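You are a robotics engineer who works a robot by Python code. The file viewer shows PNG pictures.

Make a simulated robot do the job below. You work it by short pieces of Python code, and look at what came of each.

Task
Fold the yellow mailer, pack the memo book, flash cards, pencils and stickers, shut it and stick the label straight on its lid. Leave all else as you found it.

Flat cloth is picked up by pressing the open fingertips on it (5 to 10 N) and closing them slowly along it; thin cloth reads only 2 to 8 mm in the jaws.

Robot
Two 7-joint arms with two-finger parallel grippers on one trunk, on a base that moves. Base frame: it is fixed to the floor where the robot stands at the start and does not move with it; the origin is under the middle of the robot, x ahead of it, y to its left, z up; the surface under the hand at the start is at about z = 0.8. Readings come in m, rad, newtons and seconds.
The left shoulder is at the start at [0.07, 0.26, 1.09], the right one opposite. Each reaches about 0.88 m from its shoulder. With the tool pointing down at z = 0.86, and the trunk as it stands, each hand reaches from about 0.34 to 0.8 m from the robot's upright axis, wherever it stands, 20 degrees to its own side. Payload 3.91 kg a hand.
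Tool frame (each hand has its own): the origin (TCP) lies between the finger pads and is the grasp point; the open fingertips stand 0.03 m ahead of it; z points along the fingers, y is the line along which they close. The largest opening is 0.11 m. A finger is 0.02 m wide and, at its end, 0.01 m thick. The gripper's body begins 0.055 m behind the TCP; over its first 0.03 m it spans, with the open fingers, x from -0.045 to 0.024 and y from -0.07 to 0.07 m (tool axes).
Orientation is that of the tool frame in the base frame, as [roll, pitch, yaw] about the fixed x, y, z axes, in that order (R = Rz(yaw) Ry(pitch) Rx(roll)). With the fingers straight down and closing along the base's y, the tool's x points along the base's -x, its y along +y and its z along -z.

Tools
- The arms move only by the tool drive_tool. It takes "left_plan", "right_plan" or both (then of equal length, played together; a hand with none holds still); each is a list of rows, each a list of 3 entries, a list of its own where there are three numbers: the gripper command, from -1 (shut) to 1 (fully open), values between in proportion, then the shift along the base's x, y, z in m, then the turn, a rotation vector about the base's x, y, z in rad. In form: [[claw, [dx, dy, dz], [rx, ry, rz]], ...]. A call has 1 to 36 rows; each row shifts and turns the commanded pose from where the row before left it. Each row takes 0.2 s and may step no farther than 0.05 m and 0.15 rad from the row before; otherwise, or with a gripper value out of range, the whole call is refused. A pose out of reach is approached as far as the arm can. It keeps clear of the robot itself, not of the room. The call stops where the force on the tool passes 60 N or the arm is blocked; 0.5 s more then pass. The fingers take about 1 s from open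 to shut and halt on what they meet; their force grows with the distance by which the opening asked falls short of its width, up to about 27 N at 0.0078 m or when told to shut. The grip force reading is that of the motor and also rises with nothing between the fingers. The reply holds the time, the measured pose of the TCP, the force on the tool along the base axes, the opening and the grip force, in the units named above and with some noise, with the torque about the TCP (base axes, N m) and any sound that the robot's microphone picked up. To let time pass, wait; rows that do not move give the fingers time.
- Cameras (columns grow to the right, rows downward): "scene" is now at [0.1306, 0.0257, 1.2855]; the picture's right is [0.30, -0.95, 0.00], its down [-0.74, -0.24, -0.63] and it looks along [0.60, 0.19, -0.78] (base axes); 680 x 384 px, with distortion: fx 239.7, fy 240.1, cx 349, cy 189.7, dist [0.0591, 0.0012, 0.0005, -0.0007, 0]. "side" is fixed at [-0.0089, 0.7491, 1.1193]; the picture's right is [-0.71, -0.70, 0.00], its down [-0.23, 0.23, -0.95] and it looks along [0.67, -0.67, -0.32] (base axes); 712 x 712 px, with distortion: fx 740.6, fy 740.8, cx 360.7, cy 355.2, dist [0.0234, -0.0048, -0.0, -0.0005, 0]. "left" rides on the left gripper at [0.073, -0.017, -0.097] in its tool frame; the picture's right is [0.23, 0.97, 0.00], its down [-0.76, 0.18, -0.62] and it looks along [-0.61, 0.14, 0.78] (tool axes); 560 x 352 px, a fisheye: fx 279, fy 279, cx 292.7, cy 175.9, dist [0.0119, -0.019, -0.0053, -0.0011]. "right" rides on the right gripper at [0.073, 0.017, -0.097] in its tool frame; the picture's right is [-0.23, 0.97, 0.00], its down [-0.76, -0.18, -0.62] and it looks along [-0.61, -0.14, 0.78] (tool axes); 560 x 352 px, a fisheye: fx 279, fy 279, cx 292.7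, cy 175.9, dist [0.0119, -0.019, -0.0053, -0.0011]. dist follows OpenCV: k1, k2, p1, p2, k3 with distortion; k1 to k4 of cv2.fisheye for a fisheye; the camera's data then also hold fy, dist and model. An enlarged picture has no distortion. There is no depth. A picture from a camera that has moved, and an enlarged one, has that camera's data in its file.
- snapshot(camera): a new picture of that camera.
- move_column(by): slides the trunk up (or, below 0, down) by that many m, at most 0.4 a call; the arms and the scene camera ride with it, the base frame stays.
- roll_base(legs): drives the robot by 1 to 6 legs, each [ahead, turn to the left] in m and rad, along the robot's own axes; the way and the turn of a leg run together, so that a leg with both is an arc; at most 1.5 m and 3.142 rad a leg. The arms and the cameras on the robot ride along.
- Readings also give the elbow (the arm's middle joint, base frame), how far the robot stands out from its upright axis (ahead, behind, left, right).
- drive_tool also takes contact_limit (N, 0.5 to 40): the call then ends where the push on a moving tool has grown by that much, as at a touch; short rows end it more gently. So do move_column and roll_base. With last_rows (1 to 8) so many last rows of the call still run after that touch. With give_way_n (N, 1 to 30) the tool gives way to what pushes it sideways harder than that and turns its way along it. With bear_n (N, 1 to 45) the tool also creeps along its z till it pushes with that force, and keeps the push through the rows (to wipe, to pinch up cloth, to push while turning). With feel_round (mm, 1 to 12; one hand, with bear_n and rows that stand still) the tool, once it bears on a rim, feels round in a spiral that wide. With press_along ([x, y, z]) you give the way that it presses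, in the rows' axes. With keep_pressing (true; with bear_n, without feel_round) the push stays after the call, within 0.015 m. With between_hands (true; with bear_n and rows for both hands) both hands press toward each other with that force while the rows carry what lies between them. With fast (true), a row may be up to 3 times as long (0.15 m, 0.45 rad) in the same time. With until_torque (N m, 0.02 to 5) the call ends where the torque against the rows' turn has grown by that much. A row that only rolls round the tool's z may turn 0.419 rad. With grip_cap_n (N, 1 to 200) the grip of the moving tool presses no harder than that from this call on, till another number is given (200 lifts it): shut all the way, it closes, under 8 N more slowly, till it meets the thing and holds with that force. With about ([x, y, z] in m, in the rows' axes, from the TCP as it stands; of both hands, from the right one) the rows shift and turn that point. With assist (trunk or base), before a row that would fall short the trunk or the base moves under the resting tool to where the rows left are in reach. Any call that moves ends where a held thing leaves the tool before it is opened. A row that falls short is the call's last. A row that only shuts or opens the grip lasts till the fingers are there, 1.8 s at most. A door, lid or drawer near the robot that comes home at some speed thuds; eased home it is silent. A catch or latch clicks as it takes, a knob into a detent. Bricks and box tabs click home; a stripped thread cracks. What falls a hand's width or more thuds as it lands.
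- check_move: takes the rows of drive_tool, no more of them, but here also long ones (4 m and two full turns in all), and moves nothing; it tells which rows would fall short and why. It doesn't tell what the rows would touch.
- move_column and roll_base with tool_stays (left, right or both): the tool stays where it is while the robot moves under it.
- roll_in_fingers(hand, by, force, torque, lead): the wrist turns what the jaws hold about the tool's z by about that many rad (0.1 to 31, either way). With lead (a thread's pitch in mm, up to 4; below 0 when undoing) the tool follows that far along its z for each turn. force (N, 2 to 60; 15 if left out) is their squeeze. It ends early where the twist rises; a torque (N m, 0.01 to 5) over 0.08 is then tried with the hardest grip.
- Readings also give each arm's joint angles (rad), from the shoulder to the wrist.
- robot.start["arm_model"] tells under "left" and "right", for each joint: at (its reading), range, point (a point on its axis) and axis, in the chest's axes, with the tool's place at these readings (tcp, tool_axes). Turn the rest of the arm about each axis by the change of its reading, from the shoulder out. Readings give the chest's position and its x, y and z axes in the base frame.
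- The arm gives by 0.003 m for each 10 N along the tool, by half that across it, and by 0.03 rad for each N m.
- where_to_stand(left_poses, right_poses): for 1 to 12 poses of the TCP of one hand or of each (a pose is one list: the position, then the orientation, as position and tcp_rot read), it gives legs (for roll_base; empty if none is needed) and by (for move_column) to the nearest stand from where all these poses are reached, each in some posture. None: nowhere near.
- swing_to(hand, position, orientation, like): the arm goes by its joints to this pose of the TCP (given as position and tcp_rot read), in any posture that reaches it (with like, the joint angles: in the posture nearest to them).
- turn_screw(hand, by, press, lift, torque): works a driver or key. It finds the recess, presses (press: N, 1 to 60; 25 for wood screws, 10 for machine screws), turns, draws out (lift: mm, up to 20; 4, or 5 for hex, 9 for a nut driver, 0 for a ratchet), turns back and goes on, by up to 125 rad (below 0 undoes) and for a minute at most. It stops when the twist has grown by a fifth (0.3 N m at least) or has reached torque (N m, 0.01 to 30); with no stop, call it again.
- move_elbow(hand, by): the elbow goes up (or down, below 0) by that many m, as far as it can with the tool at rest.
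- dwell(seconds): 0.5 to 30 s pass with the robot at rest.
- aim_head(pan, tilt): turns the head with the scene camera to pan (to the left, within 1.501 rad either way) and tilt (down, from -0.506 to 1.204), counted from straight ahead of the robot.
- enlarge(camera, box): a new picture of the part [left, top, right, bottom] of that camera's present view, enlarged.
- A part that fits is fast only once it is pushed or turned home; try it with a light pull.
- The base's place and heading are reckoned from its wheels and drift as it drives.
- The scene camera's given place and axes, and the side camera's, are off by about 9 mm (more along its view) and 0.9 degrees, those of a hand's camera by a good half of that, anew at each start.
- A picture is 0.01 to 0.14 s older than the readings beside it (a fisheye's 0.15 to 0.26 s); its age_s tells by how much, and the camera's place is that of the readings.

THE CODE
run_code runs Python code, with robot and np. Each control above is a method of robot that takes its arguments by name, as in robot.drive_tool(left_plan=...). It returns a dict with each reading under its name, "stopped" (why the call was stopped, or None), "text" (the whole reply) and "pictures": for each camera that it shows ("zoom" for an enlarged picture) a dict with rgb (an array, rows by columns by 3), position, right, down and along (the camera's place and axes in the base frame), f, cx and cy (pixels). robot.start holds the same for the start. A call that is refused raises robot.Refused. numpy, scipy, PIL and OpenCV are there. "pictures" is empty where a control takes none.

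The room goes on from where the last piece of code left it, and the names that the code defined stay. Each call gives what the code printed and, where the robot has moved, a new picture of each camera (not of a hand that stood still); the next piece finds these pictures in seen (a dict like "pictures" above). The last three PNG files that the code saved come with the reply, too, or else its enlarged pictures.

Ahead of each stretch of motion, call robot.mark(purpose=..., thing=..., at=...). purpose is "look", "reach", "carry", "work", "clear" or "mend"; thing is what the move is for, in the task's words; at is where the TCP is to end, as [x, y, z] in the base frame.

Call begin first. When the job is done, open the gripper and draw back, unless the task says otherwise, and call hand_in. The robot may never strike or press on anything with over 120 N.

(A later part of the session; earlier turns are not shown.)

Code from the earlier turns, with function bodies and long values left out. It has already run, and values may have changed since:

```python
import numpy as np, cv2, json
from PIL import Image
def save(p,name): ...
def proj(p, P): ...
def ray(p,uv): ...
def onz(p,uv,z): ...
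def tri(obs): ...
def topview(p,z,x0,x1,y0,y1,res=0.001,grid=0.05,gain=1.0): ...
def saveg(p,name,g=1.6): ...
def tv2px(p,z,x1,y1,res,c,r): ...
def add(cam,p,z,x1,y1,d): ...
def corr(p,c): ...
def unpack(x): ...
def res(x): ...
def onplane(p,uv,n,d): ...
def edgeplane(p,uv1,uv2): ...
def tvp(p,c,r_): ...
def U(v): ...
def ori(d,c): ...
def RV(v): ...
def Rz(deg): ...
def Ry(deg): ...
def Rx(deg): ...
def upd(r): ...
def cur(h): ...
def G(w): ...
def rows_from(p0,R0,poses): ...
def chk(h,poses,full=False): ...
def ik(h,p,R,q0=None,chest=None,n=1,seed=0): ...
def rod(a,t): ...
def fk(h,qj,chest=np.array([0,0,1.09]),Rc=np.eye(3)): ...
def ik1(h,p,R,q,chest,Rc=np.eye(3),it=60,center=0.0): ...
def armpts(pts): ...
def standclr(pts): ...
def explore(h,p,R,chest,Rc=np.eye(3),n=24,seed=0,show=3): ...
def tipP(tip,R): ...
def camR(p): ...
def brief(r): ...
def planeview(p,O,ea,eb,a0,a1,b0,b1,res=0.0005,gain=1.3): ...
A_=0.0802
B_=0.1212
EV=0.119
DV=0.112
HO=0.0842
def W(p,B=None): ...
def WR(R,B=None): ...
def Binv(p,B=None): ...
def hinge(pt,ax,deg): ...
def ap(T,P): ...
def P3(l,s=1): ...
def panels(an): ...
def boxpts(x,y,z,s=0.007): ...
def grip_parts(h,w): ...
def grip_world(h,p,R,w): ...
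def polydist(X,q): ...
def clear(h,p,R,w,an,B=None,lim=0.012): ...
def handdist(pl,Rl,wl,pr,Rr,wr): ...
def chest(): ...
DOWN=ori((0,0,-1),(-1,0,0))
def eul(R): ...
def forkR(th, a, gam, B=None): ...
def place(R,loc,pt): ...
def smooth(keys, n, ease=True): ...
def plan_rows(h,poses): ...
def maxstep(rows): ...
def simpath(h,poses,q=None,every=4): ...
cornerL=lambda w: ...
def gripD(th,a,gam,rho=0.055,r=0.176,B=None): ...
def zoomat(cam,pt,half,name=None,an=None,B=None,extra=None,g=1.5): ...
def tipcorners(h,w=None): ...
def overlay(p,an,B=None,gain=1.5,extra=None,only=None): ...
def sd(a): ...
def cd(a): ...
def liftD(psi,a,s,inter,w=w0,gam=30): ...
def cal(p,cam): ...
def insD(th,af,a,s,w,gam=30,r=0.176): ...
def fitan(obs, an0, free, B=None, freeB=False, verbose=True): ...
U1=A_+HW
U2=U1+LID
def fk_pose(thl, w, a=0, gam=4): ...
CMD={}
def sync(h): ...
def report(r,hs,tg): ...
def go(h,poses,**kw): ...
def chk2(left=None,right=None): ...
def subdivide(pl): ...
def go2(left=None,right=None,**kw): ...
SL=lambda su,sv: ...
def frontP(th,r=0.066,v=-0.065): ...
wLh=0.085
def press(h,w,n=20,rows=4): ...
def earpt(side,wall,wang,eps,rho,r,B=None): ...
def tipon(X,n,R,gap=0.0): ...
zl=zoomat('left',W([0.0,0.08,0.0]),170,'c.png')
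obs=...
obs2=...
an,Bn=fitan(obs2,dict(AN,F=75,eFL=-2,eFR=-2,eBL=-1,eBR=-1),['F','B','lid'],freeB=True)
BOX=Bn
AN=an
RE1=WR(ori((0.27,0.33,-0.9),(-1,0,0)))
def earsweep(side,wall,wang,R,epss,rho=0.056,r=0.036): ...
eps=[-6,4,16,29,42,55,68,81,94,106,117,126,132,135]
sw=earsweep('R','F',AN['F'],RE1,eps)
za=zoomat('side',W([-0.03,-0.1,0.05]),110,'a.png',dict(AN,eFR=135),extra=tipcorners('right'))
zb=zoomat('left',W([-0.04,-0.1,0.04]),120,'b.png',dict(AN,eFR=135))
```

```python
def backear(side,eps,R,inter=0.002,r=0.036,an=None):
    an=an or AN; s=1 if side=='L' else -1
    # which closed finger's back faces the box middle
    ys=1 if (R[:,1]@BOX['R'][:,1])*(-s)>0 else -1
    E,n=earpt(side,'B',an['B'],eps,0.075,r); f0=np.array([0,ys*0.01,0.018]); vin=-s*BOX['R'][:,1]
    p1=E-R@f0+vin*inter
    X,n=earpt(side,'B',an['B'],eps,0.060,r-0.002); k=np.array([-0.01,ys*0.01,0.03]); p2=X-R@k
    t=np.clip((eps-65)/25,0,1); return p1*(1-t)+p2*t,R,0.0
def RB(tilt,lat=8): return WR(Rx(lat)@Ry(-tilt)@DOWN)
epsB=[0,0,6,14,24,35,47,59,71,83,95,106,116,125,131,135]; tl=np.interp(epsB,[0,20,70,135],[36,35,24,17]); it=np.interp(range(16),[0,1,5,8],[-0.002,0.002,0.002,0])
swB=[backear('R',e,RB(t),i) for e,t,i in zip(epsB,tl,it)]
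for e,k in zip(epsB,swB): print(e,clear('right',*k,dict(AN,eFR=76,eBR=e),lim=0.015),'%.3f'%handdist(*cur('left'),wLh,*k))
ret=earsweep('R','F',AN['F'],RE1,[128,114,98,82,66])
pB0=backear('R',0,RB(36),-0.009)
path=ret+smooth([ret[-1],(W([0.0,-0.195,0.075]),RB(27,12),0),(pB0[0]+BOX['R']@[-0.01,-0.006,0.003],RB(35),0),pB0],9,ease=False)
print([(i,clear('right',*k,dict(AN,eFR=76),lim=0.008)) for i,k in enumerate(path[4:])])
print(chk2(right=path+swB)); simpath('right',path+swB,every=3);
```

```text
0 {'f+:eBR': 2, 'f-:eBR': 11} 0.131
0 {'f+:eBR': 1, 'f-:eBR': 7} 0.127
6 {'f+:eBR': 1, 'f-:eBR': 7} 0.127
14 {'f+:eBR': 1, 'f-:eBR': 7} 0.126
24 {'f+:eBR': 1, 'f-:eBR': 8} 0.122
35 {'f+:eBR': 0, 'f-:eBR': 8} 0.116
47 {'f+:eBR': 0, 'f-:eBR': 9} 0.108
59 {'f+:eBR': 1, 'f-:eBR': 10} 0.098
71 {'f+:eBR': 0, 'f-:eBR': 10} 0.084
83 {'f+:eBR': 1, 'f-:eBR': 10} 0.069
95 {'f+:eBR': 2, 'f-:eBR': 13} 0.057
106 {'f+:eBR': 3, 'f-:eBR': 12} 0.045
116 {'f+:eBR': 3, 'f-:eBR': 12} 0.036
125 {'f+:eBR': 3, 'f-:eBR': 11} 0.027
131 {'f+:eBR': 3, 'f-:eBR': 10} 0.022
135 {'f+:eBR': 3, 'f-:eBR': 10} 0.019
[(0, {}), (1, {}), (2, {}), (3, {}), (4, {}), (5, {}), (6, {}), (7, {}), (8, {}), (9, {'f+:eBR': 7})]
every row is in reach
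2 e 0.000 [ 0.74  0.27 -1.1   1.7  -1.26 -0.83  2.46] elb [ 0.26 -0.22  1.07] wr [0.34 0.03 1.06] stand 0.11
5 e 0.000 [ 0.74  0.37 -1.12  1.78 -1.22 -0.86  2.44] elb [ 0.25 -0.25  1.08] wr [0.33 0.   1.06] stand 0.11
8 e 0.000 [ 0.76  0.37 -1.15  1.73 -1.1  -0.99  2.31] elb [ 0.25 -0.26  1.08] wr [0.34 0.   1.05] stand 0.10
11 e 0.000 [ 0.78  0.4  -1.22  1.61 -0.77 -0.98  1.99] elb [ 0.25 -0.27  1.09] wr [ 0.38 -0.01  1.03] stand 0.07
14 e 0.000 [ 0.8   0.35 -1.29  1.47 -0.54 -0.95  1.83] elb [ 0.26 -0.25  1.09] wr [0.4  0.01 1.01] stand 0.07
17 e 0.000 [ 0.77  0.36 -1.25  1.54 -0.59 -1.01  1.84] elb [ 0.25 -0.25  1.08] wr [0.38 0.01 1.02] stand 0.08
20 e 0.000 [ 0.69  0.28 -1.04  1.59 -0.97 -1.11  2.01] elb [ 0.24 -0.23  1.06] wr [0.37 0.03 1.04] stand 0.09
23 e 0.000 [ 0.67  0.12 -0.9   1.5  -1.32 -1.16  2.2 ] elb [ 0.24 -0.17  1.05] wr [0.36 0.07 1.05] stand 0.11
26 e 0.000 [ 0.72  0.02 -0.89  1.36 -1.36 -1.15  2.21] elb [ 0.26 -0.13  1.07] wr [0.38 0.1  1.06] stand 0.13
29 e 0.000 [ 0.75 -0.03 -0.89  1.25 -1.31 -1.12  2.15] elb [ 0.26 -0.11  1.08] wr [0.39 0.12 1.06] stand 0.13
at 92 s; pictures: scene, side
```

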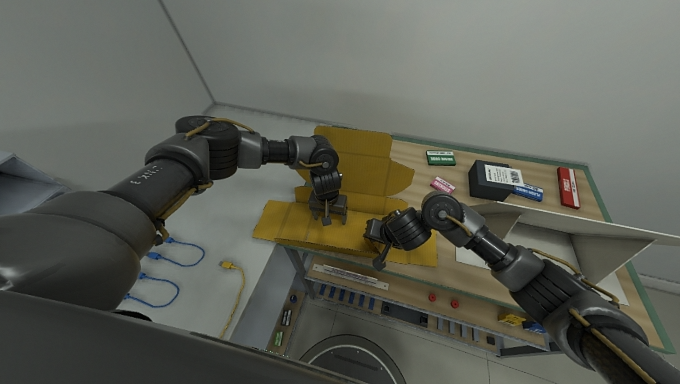

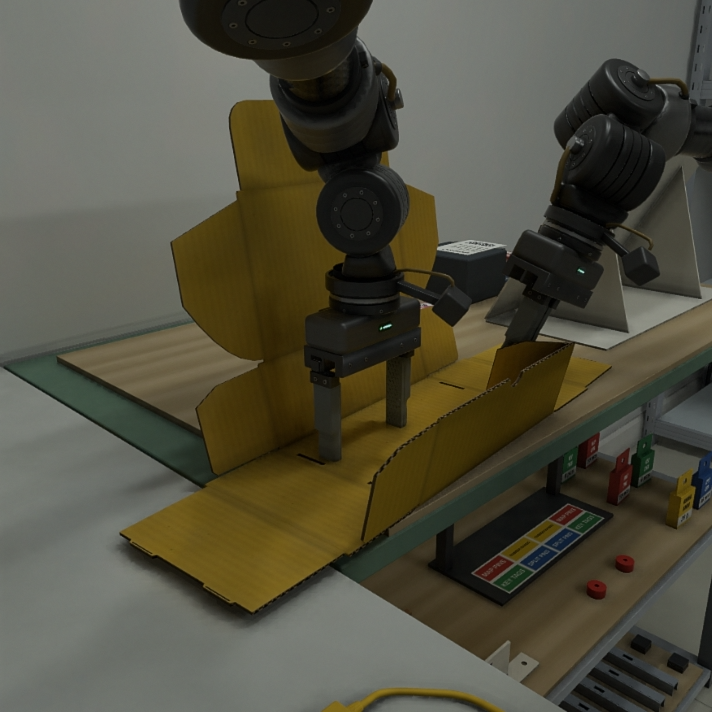

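```python
tl=np.interp(epsB,[0,14,35,59,83,135],[49,45,36,27,22,20]); lat=np.interp(epsB,[0,47,95,135],[0,0,9,14])
swB=[backear('R',e,RB(t,l),i) for e,t,l,i in zip(epsB,tl,lat,it)]
for e,k in zip(epsB,swB): print(e,clear('right',*k,dict(AN,eFR=76,eBR=e),lim=0.02),'%.3f'%handdist(*cur('left'),wLh,*k))
pB0=backear('R',0,RB(49,0),-0.009)
path=ret+smooth([ret[-1],(W([-0.005,-0.20,0.075]),RB(30,8),0),(pB0[0]+BOX['R']@[-0.02,-0.006,0.008],RB(45,0),0),pB0],9,ease=False)
print([(i,clear('right',*k,dict(AN,eFR=76),lim=0.012)) for i,k in enumerate(path[4:])])
print(chk2(right=path+swB)); simpath('right',path+swB,every=2);
```

```text
0 {'f+:eBR': 2, 'f-:eBR': 12, 'body:eFR': 17} 0.123
0 {'f+:eBR': 1, 'f-:eBR': 8, 'body:eFR': 17} 0.119
6 {'f+:eBR': 0, 'f-:eBR': 8, 'body:eFR': 17} 0.119
14 {'f+:eBR': 0, 'f-:eBR': 9, 'body:eFR': 16} 0.118
24 {'f+:eBR': 0, 'f-:eBR': 9, 'body:eFR': 16} 0.114
35 {'f+:eBR': 0, 'f-:eBR': 10, 'body:eFR': 16} 0.108
47 {'f+:eBR': 1, 'f-:eBR': 11, 'body:eFR': 15} 0.099
59 {'f+:eBR': 2, 'f-:eBR': 12} 0.091
71 {'f+:eBR': 1, 'f-:eBR': 11} 0.079
83 {'f+:eFR': 20, 'f+:eBR': 1, 'f-:eBR': 10} 0.068
95 {'f+:eFR': 20, 'f+:eBR': 3, 'f-:eFR': 19, 'f-:eBR': 13} 0.058
106 {'f+:eBR': 3, 'f-:eBR': 12} 0.049
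116 {'f+:eBR': 3, 'f-:eBR': 12} 0.041
125 {'f+:eBR': 3, 'f-:eBR': 11} 0.034
131 {'f+:eBR': 3, 'f-:eBR': 10, 'body:eFR': 19} 0.030
135 {'f+:eBR': 3, 'f-:eBR': 9, 'body:eFR': 20} 0.027
[(0, {}), (1, {}), (2, {}), (3, {}), (4, {}), (5, {}), (6, {}), (7, {}), (8, {}), (9, {'f+:eBR': 8})]
every row is in reach
1 e 0.000 [ 0.74  0.24 -1.1   1.68 -1.26 -0.85  2.46] elb [ 0.26 -0.21  1.07] wr [0.33 0.05 1.06] stand 0.12
3 e 0.000 [ 0.74  0.31 -1.1   1.74 -1.25 -0.82  2.46] elb [ 0.25 -0.24  1.08] wr [0.33 0.02 1.06] stand 0.11
5 e 0.000 [ 0.74  0.37 -1.13  1.79 -1.23 -0.88  2.45] elb [ 0.25 -0.26  1.08] wr [0.32 0.   1.06] stand 0.11
7 e 0.000 [ 0.76  0.37 -1.17  1.78 -1.17 -1.03  2.38] elb [ 0.25 -0.26  1.08] wr [0.33 0.01 1.05] stand 0.11
9 e 0.000 [ 0.77  0.39 -1.25  1.74 -0.92 -1.15  2.17] elb [ 0.25 -0.26  1.09] wr [0.33 0.01 1.04] stand 0.10
11 e 0.000 [ 0.87  0.41 -1.52  1.67 -0.43 -1.16  1.91] elb [ 0.27 -0.27  1.11] wr [0.35 0.01 1.01] stand 0.11
13 e 0.000 [ 0.97  0.34 -1.8   1.52 -0.06 -1.11  1.79] elb [ 0.29 -0.24  1.12] wr [0.36 0.02 0.98] stand 0.11
15 e 0.000 [ 0.95  0.32 -1.78  1.51 -0.05 -1.12  1.76] elb [ 0.29 -0.24  1.12] wr [0.36 0.03 0.98] stand 0.11
17 e 0.000 [ 0.88  0.35 -1.61  1.57 -0.21 -1.16  1.76] elb [ 0.28 -0.25  1.1 ] wr [0.36 0.03 1.  ] stand 0.11
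19 e 0.000 [ 0.7   0.3  -1.18  1.6  -0.66 -1.25  1.78] elb [ 0.24 -0.23  1.06] wr [0.36 0.04 1.02] stand 0.11
21 e 0.000 [ 0.52  0.11 -0.73  1.56 -1.08 -1.38  1.77] elb [ 0.2  -0.17  1.02] wr [0.36 0.06 1.05] stand 0.12
23 e 0.000 [ 0.45 -0.03 -0.5   1.51 -1.23 -1.44  1.72] elb [ 0.18 -0.12  1.01] wr [0.36 0.07 1.06] stand 0.12
25 e 0.000 [ 0.46 -0.05 -0.52  1.49 -1.16 -1.38  1.69] elb [ 0.18 -0.11  1.01] wr [0.37 0.08 1.06] stand 0.14
27 e 0.000 [ 0.48 -0.06 -0.56  1.43 -1.08 -1.32  1.66] elb [ 0.19 -0.11  1.02] wr [0.38 0.09 1.05] stand 0.14
29 e 0.000 [ 0.5  -0.06 -0.58  1.4  -1.03 -1.28  1.63] elb [ 0.19 -0.11  1.02] wr [0.38 0.1  1.05] stand 0.14
at 92 s; pictures: scene, side
```

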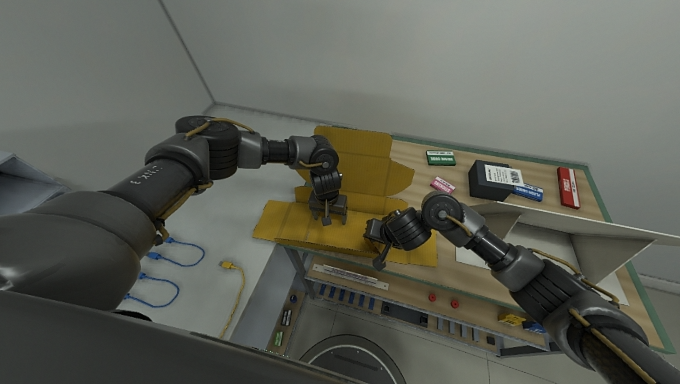

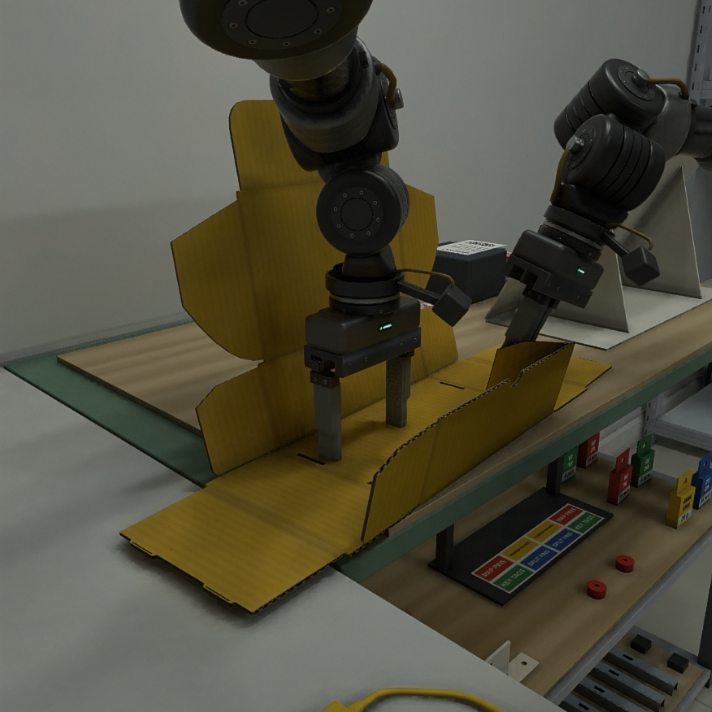

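```python
CMD['right']=(CMD['right'][0]+np.array([-0.0005,0.0018,0.0003]),CMD['right'][1])
robot.mark(purpose='reach',thing='yellow mailer back right ear',at=[float(a) for a in pB0[0]])
r=go('right',path)
za=zoomat('side',W([0.0,-0.13,0.05]),130,'a.png',dict(AN,eFR=75),extra=tipcorners('right')); zb=zoomat('right',W([0.085,-0.19,0.03]),70,'b.png',dict(AN,eFR=75),extra=tipcorners('right'))
zc=zoomat('scene',W([-0.0,-0.12,0.04]),70,'c.png',dict(AN,eFR=75))
```

```text
stopped: None
right [0.5076 0.0326 0.8586] err mm [ 0.3 -1.9  1.5] rot err [ 0.1  0.1 -0.2] open 0.0002 gf 21.1
   left F [1.0, 0.2, 18.1] T [-0.01, 0.0, 0.24] q [ 1.2   0.36 -1.78  1.36 -1.17 -0.26  2.6 ] elb [0.32 0.48 1.2 ] 18
   right F [0.0, 0.0, -0.9] T [-0.02, 0.0, -0.02] q [ 0.99  0.34 -1.83  1.52 -0.09 -1.1   1.86] elb [ 0.3  -0.24  1.13]
at 95 s; pictures: scene, right, side, a.png, b.png, c.png
```

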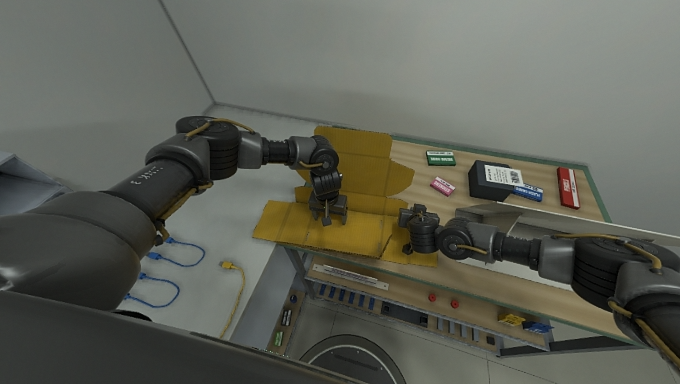

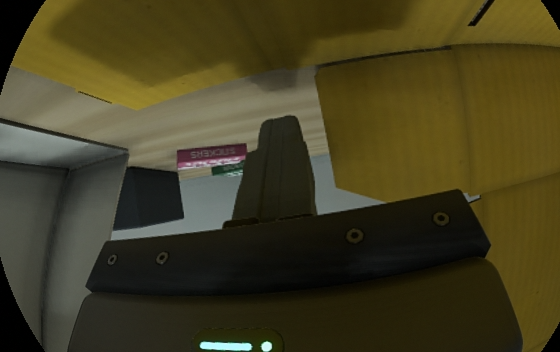

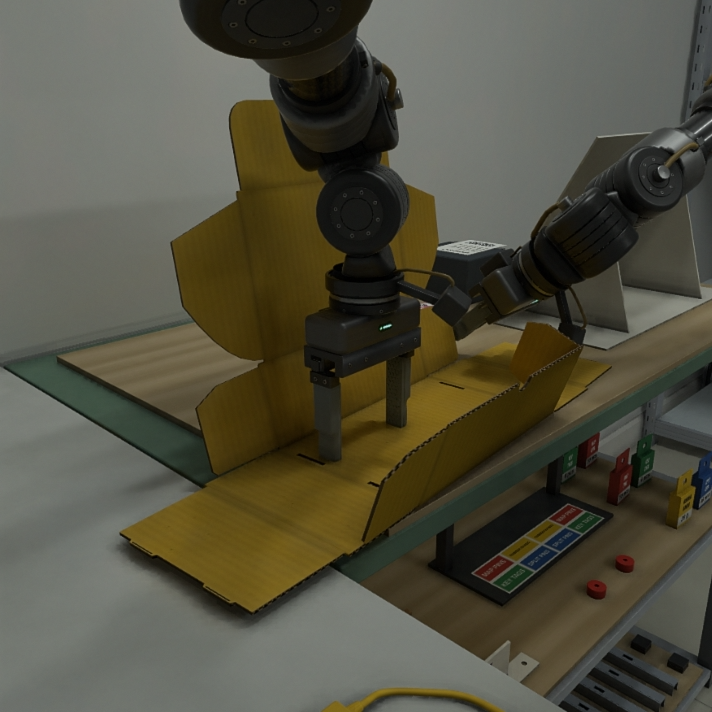

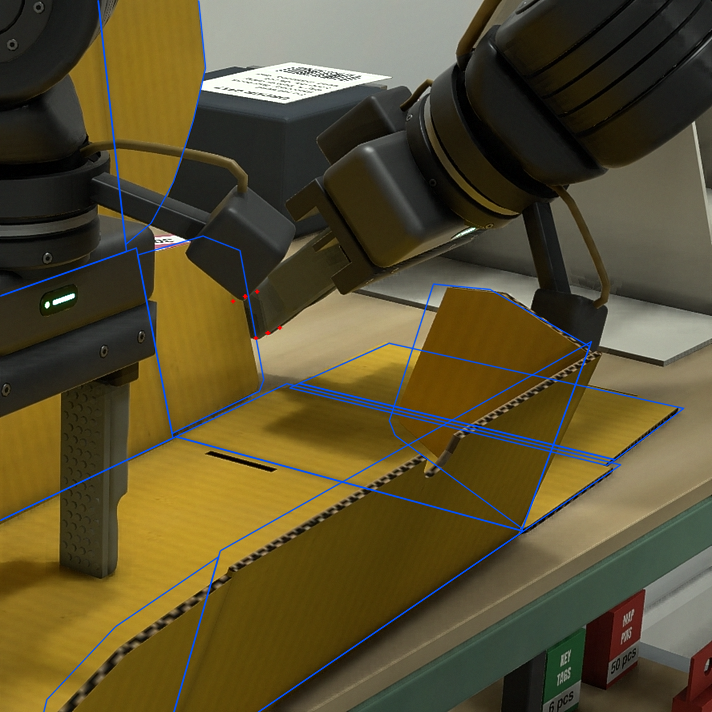

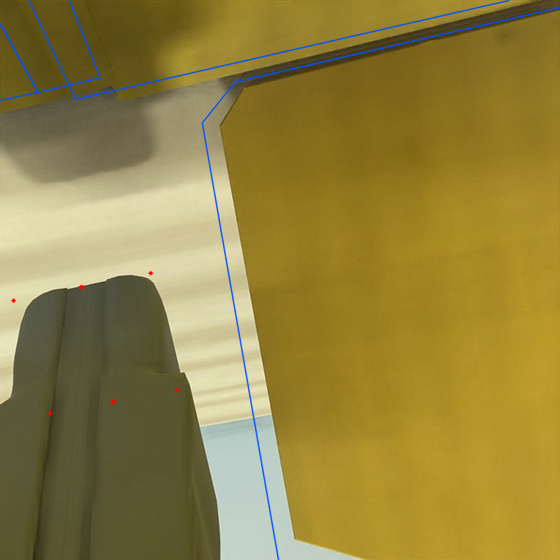

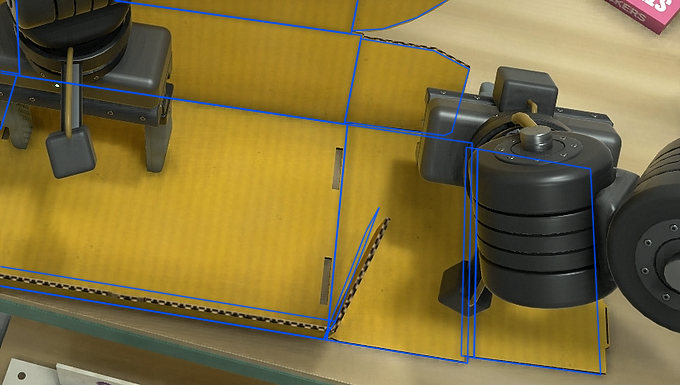

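```python
CMD['right']=(CMD['right'][0]-np.array([-0.0005,0.0018,0.0003]),CMD['right'][1])
obs=[(za,'F',(-U1,EV,-.0015),(232,572)),(za,'F',(-U1,-EV,-.0015),(598,355)),(zc,'F',(-U1,-EV,-.0015),(331,331)),(za,'eFR',(-A_-.068,-.193,0),(447,288)),(zc,'eFR',(-A_-.068,-.193,-.0015),(388,218)),(za,'F',(-U1,0,-.0015),(440,448)),
(zb,'eBR',(A_+.006,-.193,0),(220,125)),(zb,'eBR',(A_+.066,-.193,0),(295,539)),(zc,'eBR',(A_+.066,-.193,0),(469,69)),(za,'base',SL(1,-1),(241,461)),(zc,'base',SL(1,-1),(337,168)),(zc,'base',SL(-1,-1),(327,281)),(zb,'oR',(A_,-B_-HO-.004),(113,93))]
an,Bn=fitan(obs,dict(AN,eFR=72),['F','eFR','B'],freeB=True)
for uv in((220,125),(295,539)):
    _,T=panels(AN); n=BOX['R']@T['eBR'][:3,2]; X=onplane(zb,uv,n,n@W(ap(T['eBR'],[A_,-EV,0]))); print(Binv(X))
r=upd(robot.dwell(seconds=2)); zc2=zoomat('scene',W([-0.0,-0.12,0.04]),70,'c.png',an,Bn)
```

```text
{'F': 72.5, 'eFR': 71.3, 'B': 75.5} [ 0.9  1.1 -0. ] res [2.7 2.5 0.6 3.8 1.4 2.2 0.5 3.  2.5 0.2 2.7 3.4 3.9]
[ 0.0831 -0.1917  0.0062]
[ 0.0974 -0.1912  0.0607]
at 97 s; pictures: scene, side, c.png
```

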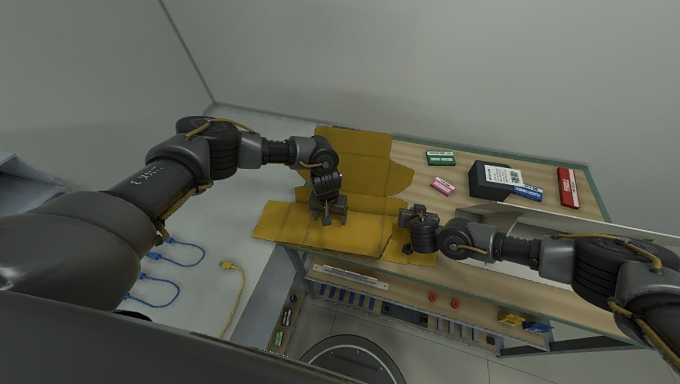

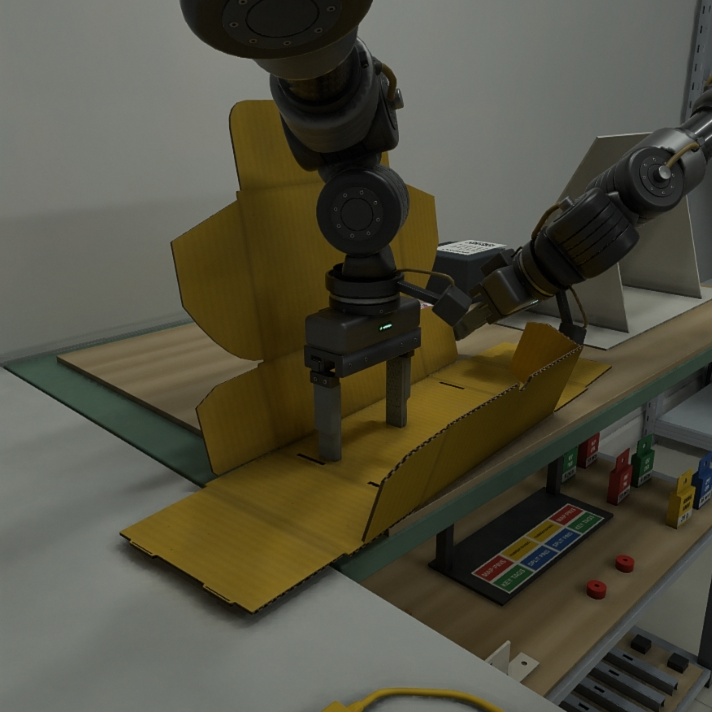

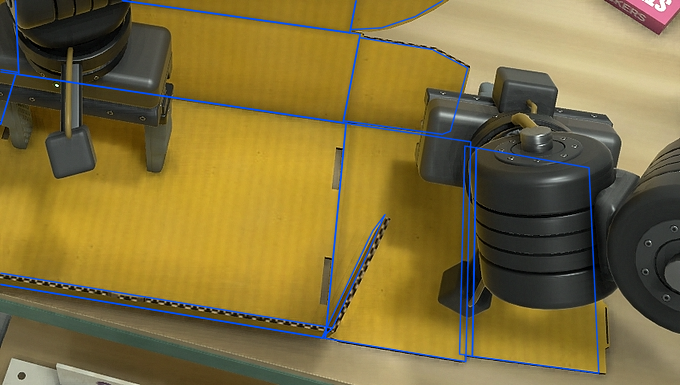

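```python
AN.update(F=72.3,eFR=71,B=75.5); BOX=dict(O=BOX['O']+[0.0005,0.0018,0],R=BOX['R'])
it=np.interp(range(16),[0,1,5,8],[-0.001,0.003,0.0028,0])
swB=[backear('R',e,RB(t,l),i) for e,t,l,i in zip(epsB,tl,lat,it)]
robot.mark(purpose='work',thing='yellow mailer back right ear',at=[float(a) for a in swB[-1][0]])
r=go('right',swB[:2]+[swB[1]]+swB[2:]+[swB[-1]]*6)
za=zoomat('side',W([0.02,-0.1,0.05]),130,'a.png',dict(AN,eBR=135),extra=tipcorners('right'))
```

```text
stopped: None
right [0.4441 0.1509 0.8797] err mm [-1.   1.   2.8] rot err [-0.2 -0.  -0.2] open 0.0002 gf 20.6
   left F [1.65, -0.12, 17.7] T [0.03, -0.02, 0.24] q [ 1.21  0.36 -1.77  1.36 -1.17 -0.26  2.6 ] elb [0.32 0.48 1.2 ] 18
   right F [-0.22, -0.22, 0.46] T [0.01, -0.06, 0.0] q [ 0.63  0.01 -0.79  1.38 -1.15 -1.14  1.96] elb [ 0.24 -0.12  1.04]
at 102 s; pictures: scene, right, side, a.png
```

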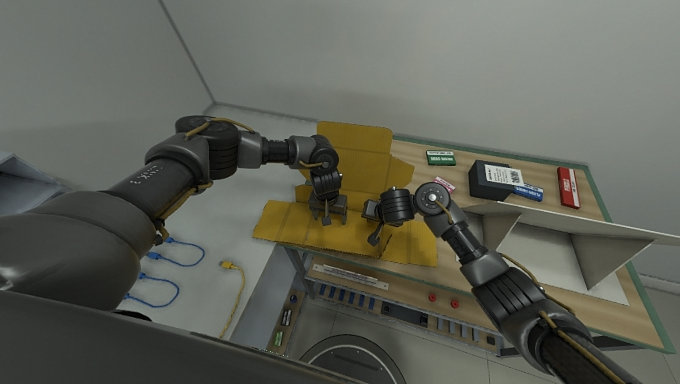

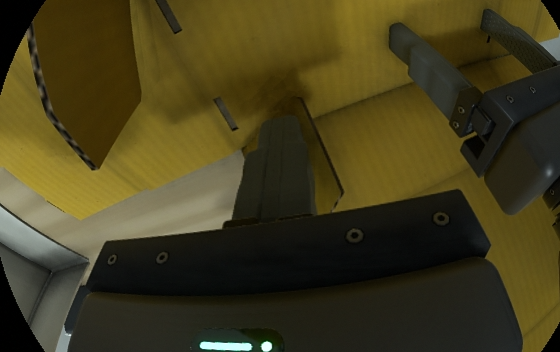

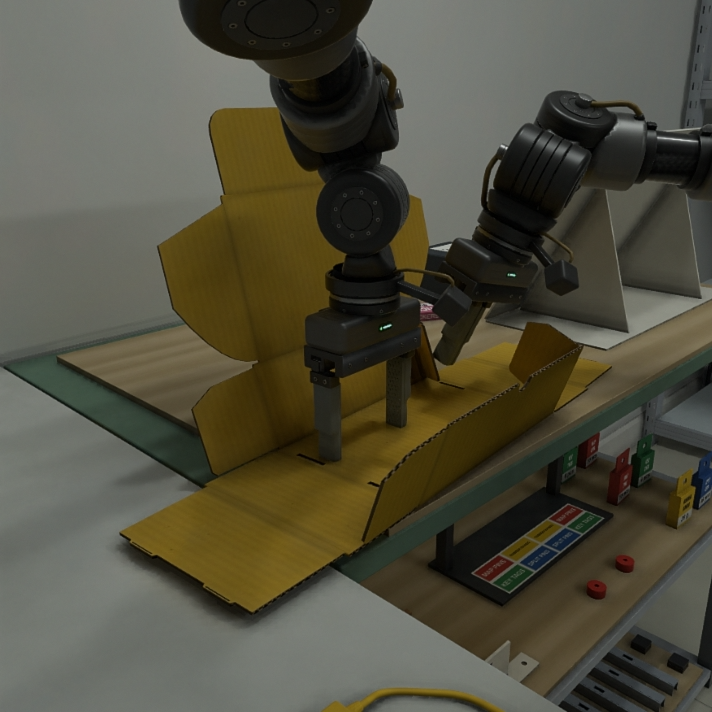

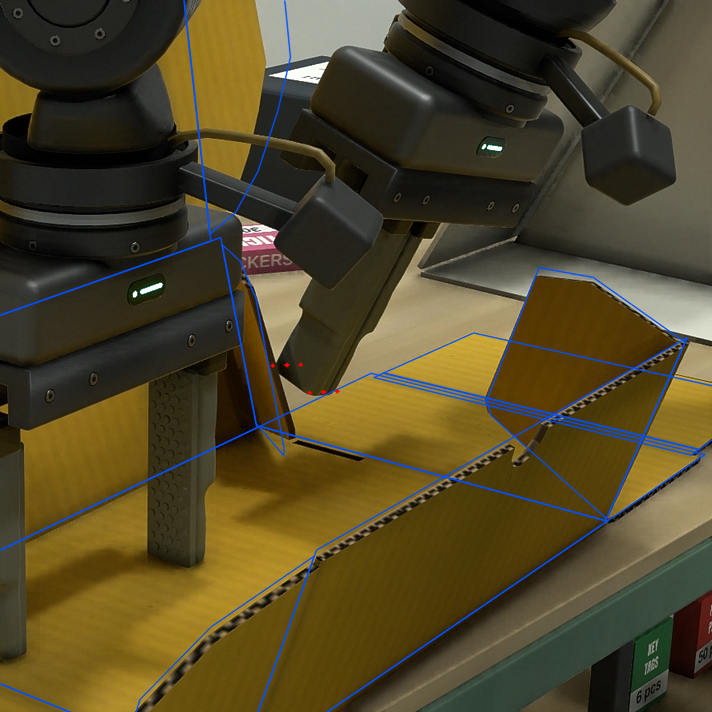

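```python
sw2=[backear('R',e,RB(t,l),0,an=dict(AN,B=b)) for e,t,l,b in[(134,20,15,69),(141,20,17,66),(147,20,19,64),(152,20,20,63)]]
for k in sw2: print(k[0],'%.3f'%handdist(*cur('left'),wLh,*k),clear('right',*k,dict(AN,B=66,eBR=150)))
simpath('right',sw2)
r=go('right',sw2+[sw2[-1]]*6)
za=zoomat('side',W([0.02,-0.1,0.05]),130,'a.png',dict(AN,B=64,eBR=150),extra=tipcorners('right'));zb=zoomat('right',W([0.07,-0.09,0.04]),110,'b.png',dict(AN,B=64,eBR=150),extra=tipcorners('right'))
```

```text
[0.4497 0.1492 0.8805] 0.027 {}
[0.4566 0.1543 0.8793] 0.024 {}
[0.4624 0.158  0.8774] 0.023 {'f+:eBR': 5, 'f-:eBR': 9}
[0.4668 0.1609 0.8753] 0.021 {'f+:eBR': 1, 'f-:eBR': 3}
3 e 0.000 [ 0.65  0.03 -0.8   1.3  -0.99 -0.99  1.83] elb [ 0.24 -0.13  1.05] wr [0.41 0.09 1.04] stand 0.12
stopped: None
right [0.467  0.1616 0.8763] err mm [0.2 0.7 1. ] rot err [0.1 0.1 0. ] open 0.0002 gf 21.3
   left F [1.8, -0.36, 17.65] T [0.09, 0.0, 0.19] q [ 1.21  0.36 -1.77  1.36 -1.17 -0.26  2.6 ] elb [0.32 0.48 1.2 ] 18
   right F [0.08, -0.3, 0.38] T [0.03, 0.02, 0.0] q [ 0.65  0.03 -0.8   1.31 -1.   -0.99  1.84] elb [ 0.24 -0.13  1.05]
at 104 s; pictures: scene, right, side, a.png, b.png
```

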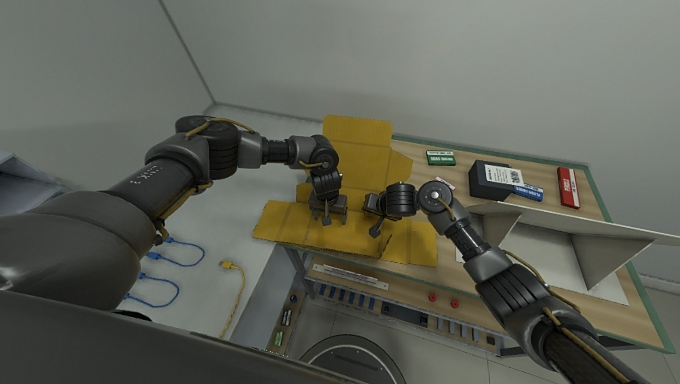

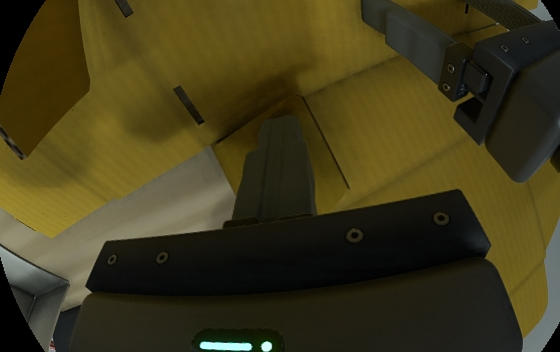

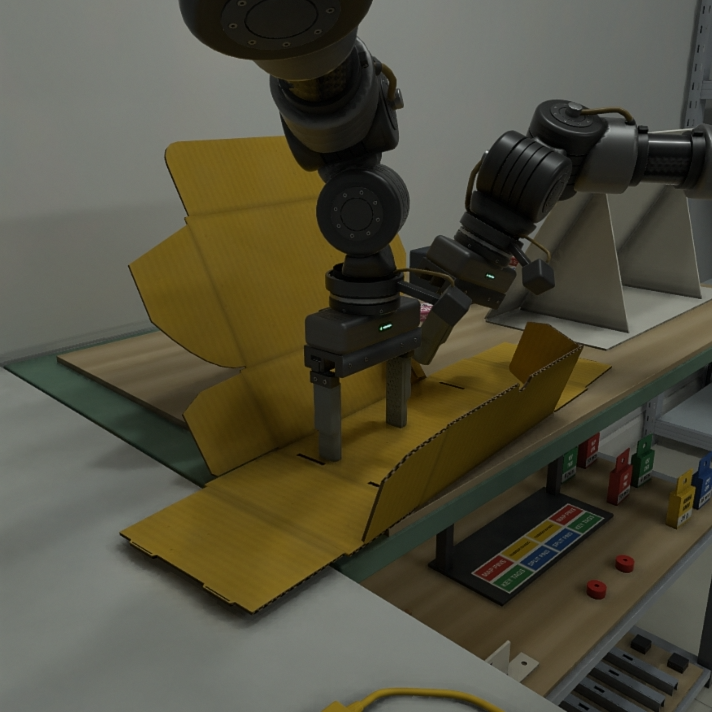

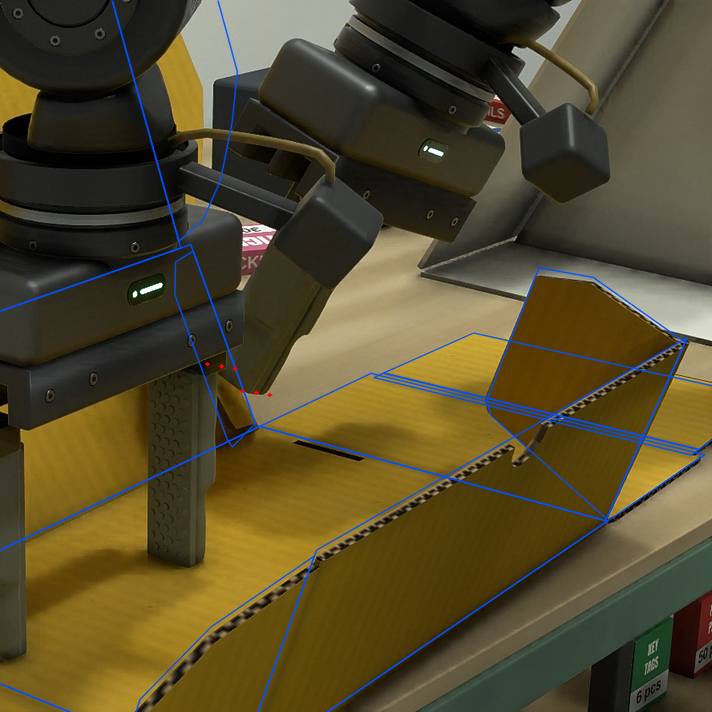

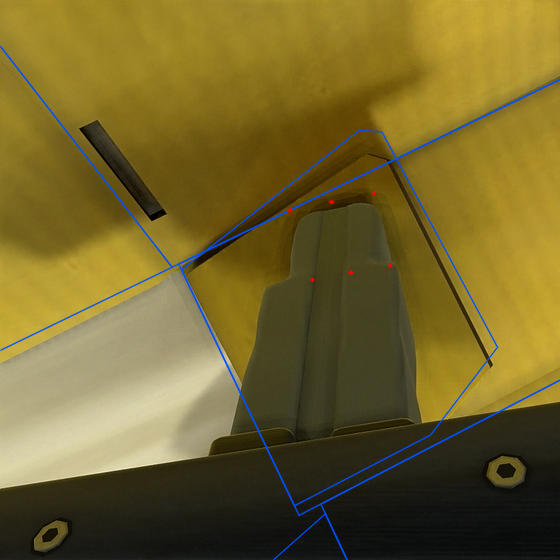

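```python
retB=[backear('R',e,RB(t,l),0,an=dict(AN,B=b)) for e,t,l,b in[(142,20,18,67),(130,20,14,72),(116,21,11,75),(100,22,9,76),(84,23,7,77),(68,25,4,77)]]
RS=RB(32,0); cornR=[0.01,0.01,0.03]
pS0=place(RS,cornR,W([0.010,-0.2915-0.010,0.004]))
path=retB+smooth([retB[-1],(W([0.0,-0.215,0.068]),RB(28,0),0),(pS0+[0,0,0.008],RS,0),(pS0,RS,0)],10,ease=True)
print([(i,clear('right',*k,dict(AN,eBR=70),lim=0.008)) for i,k in enumerate(path[6:])])
print(chk2(right=path)); simpath('right',path,every=2);
```

```text
[(0, {}), (1, {}), (2, {}), (3, {}), (4, {}), (5, {}), (6, {}), (7, {}), (8, {}), (9, {'f+:z': 15, 'f-:z': 15})]
every row is in reach
1 e 0.000 [ 0.62  0.02 -0.77  1.39 -1.17 -1.15  1.95] elb [ 0.23 -0.13  1.04] wr [0.38 0.1  1.05] stand 0.13
3 e 0.000 [ 0.58  0.03 -0.73  1.48 -1.3  -1.27  2.02] elb [ 0.22 -0.14  1.03] wr [0.36 0.08 1.05] stand 0.13
5 e 0.000 [ 0.56  0.09 -0.75  1.53 -1.27 -1.33  1.98] elb [ 0.22 -0.16  1.03] wr [0.36 0.06 1.05] stand 0.12
7 e 0.000 [ 0.51  0.11 -0.69  1.59 -1.31 -1.39  1.96] elb [ 0.2  -0.17  1.02] wr [0.35 0.05 1.05] stand 0.11
9 e 0.000 [ 0.46  0.17 -0.63  1.68 -1.31 -1.42  1.89] elb [ 0.18 -0.19  1.01] wr [0.34 0.02 1.05] stand 0.10
11 e 0.000 [ 0.46  0.34 -0.7   1.75 -1.14 -1.3   1.82] elb [ 0.18 -0.26  1.02] wr [ 0.34 -0.03  1.04] stand 0.09
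13 e 0.000 [ 0.47  0.49 -0.83  1.77 -0.88 -1.19  1.7 ] elb [ 0.17 -0.31  1.04] wr [ 0.34 -0.07  1.02] stand 0.10
15 e 0.000 [ 0.48  0.53 -0.93  1.75 -0.69 -1.15  1.6 ] elb [ 0.17 -0.32  1.05] wr [ 0.34 -0.08  1.01] stand 0.11
at 104 s; pictures: scene, side
```

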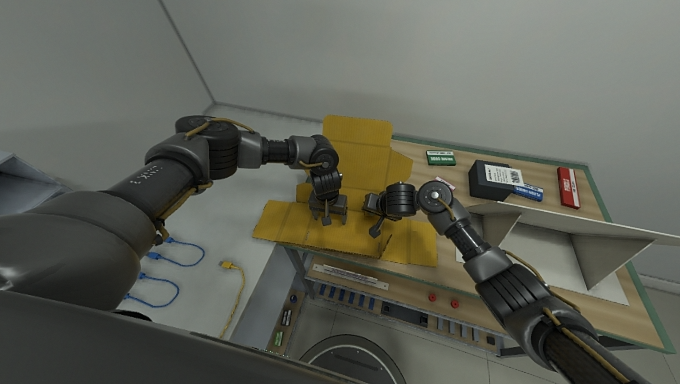

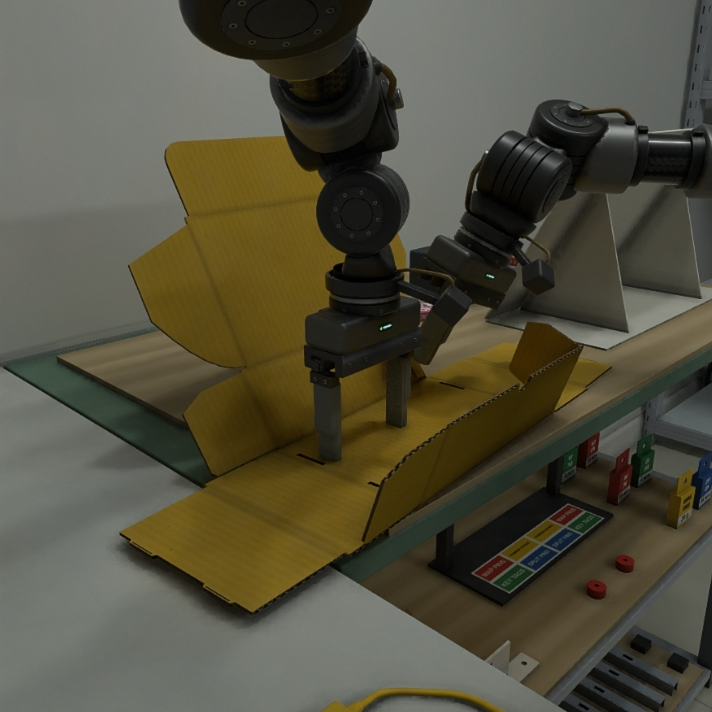

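```python
robot.mark(purpose='clear',thing='yellow mailer back right ear',at=[float(a) for a in retB[-1][0]])
r=go('right',retB+[backear('R',58,RB(26,3),-0.003,an=dict(AN,B=77))])
za=zoomat('side',W([0.05,0.0,0.1]),250,'a.png',dict(AN,eBR=70),extra=tipcorners('right'));zb=zoomat('right',W([0.05,-0.13,0.04]),130,'b.png',dict(AN,eBR=70),extra=tipcorners('right'))
```

```text
stopped: None
right [0.4458 0.0692 0.8783] err mm [-0.3  0.2  2.4] rot err [0.  0.2 0. ] open 0.0002 gf 21.3
   left F [2.3, 0.0, 18.5] T [0.02, -0.03, 0.23] q [ 1.2   0.36 -1.77  1.36 -1.17 -0.26  2.6 ] elb [0.32 0.48 1.2 ] 18
   right F [-0.2, -0.5, 0.5] T [-0.03, 0.02, -0.04] q [ 0.61  0.14 -0.82  1.53 -1.26 -1.29  2.03] elb [ 0.23 -0.17  1.04]
at 106 s; pictures: scene, right, side, a.png, b.png
```

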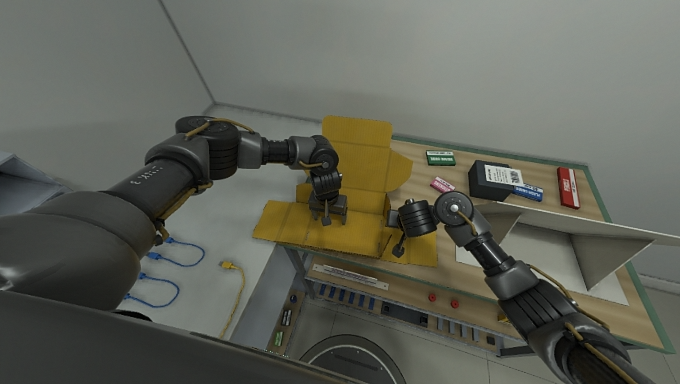

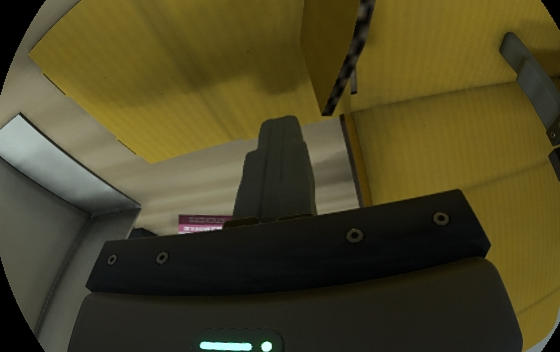

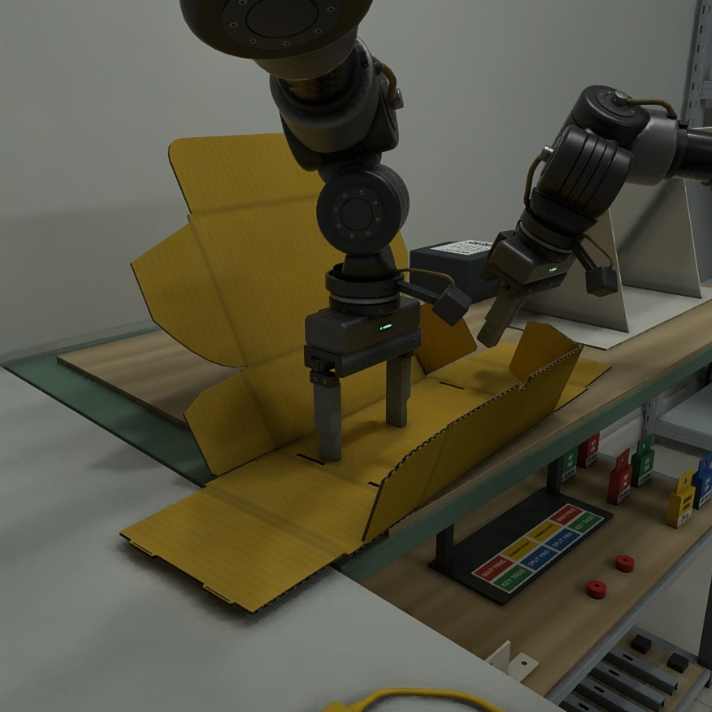

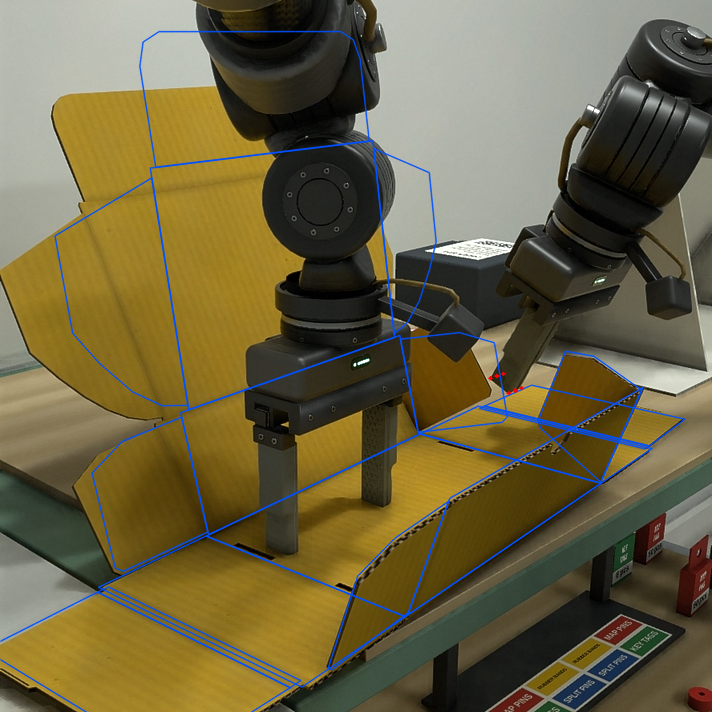

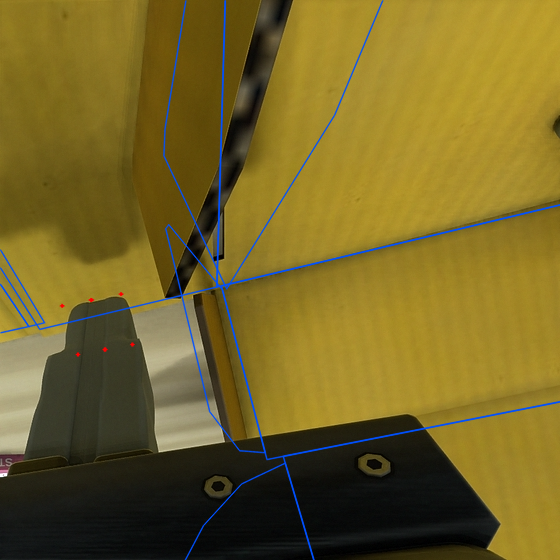

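```python
zc=zoomat('scene',W([0.02,-0.12,0.05]),60,'c.png'); zd=zoomat('side',W([0.02,-0.125,0.05]),110,'a.png'); ze=zoomat('side',W([0.12,0.12,0.15]),170,'b.png')
```

```text
at 106 s; pictures: c.png, a.png, b.png
```

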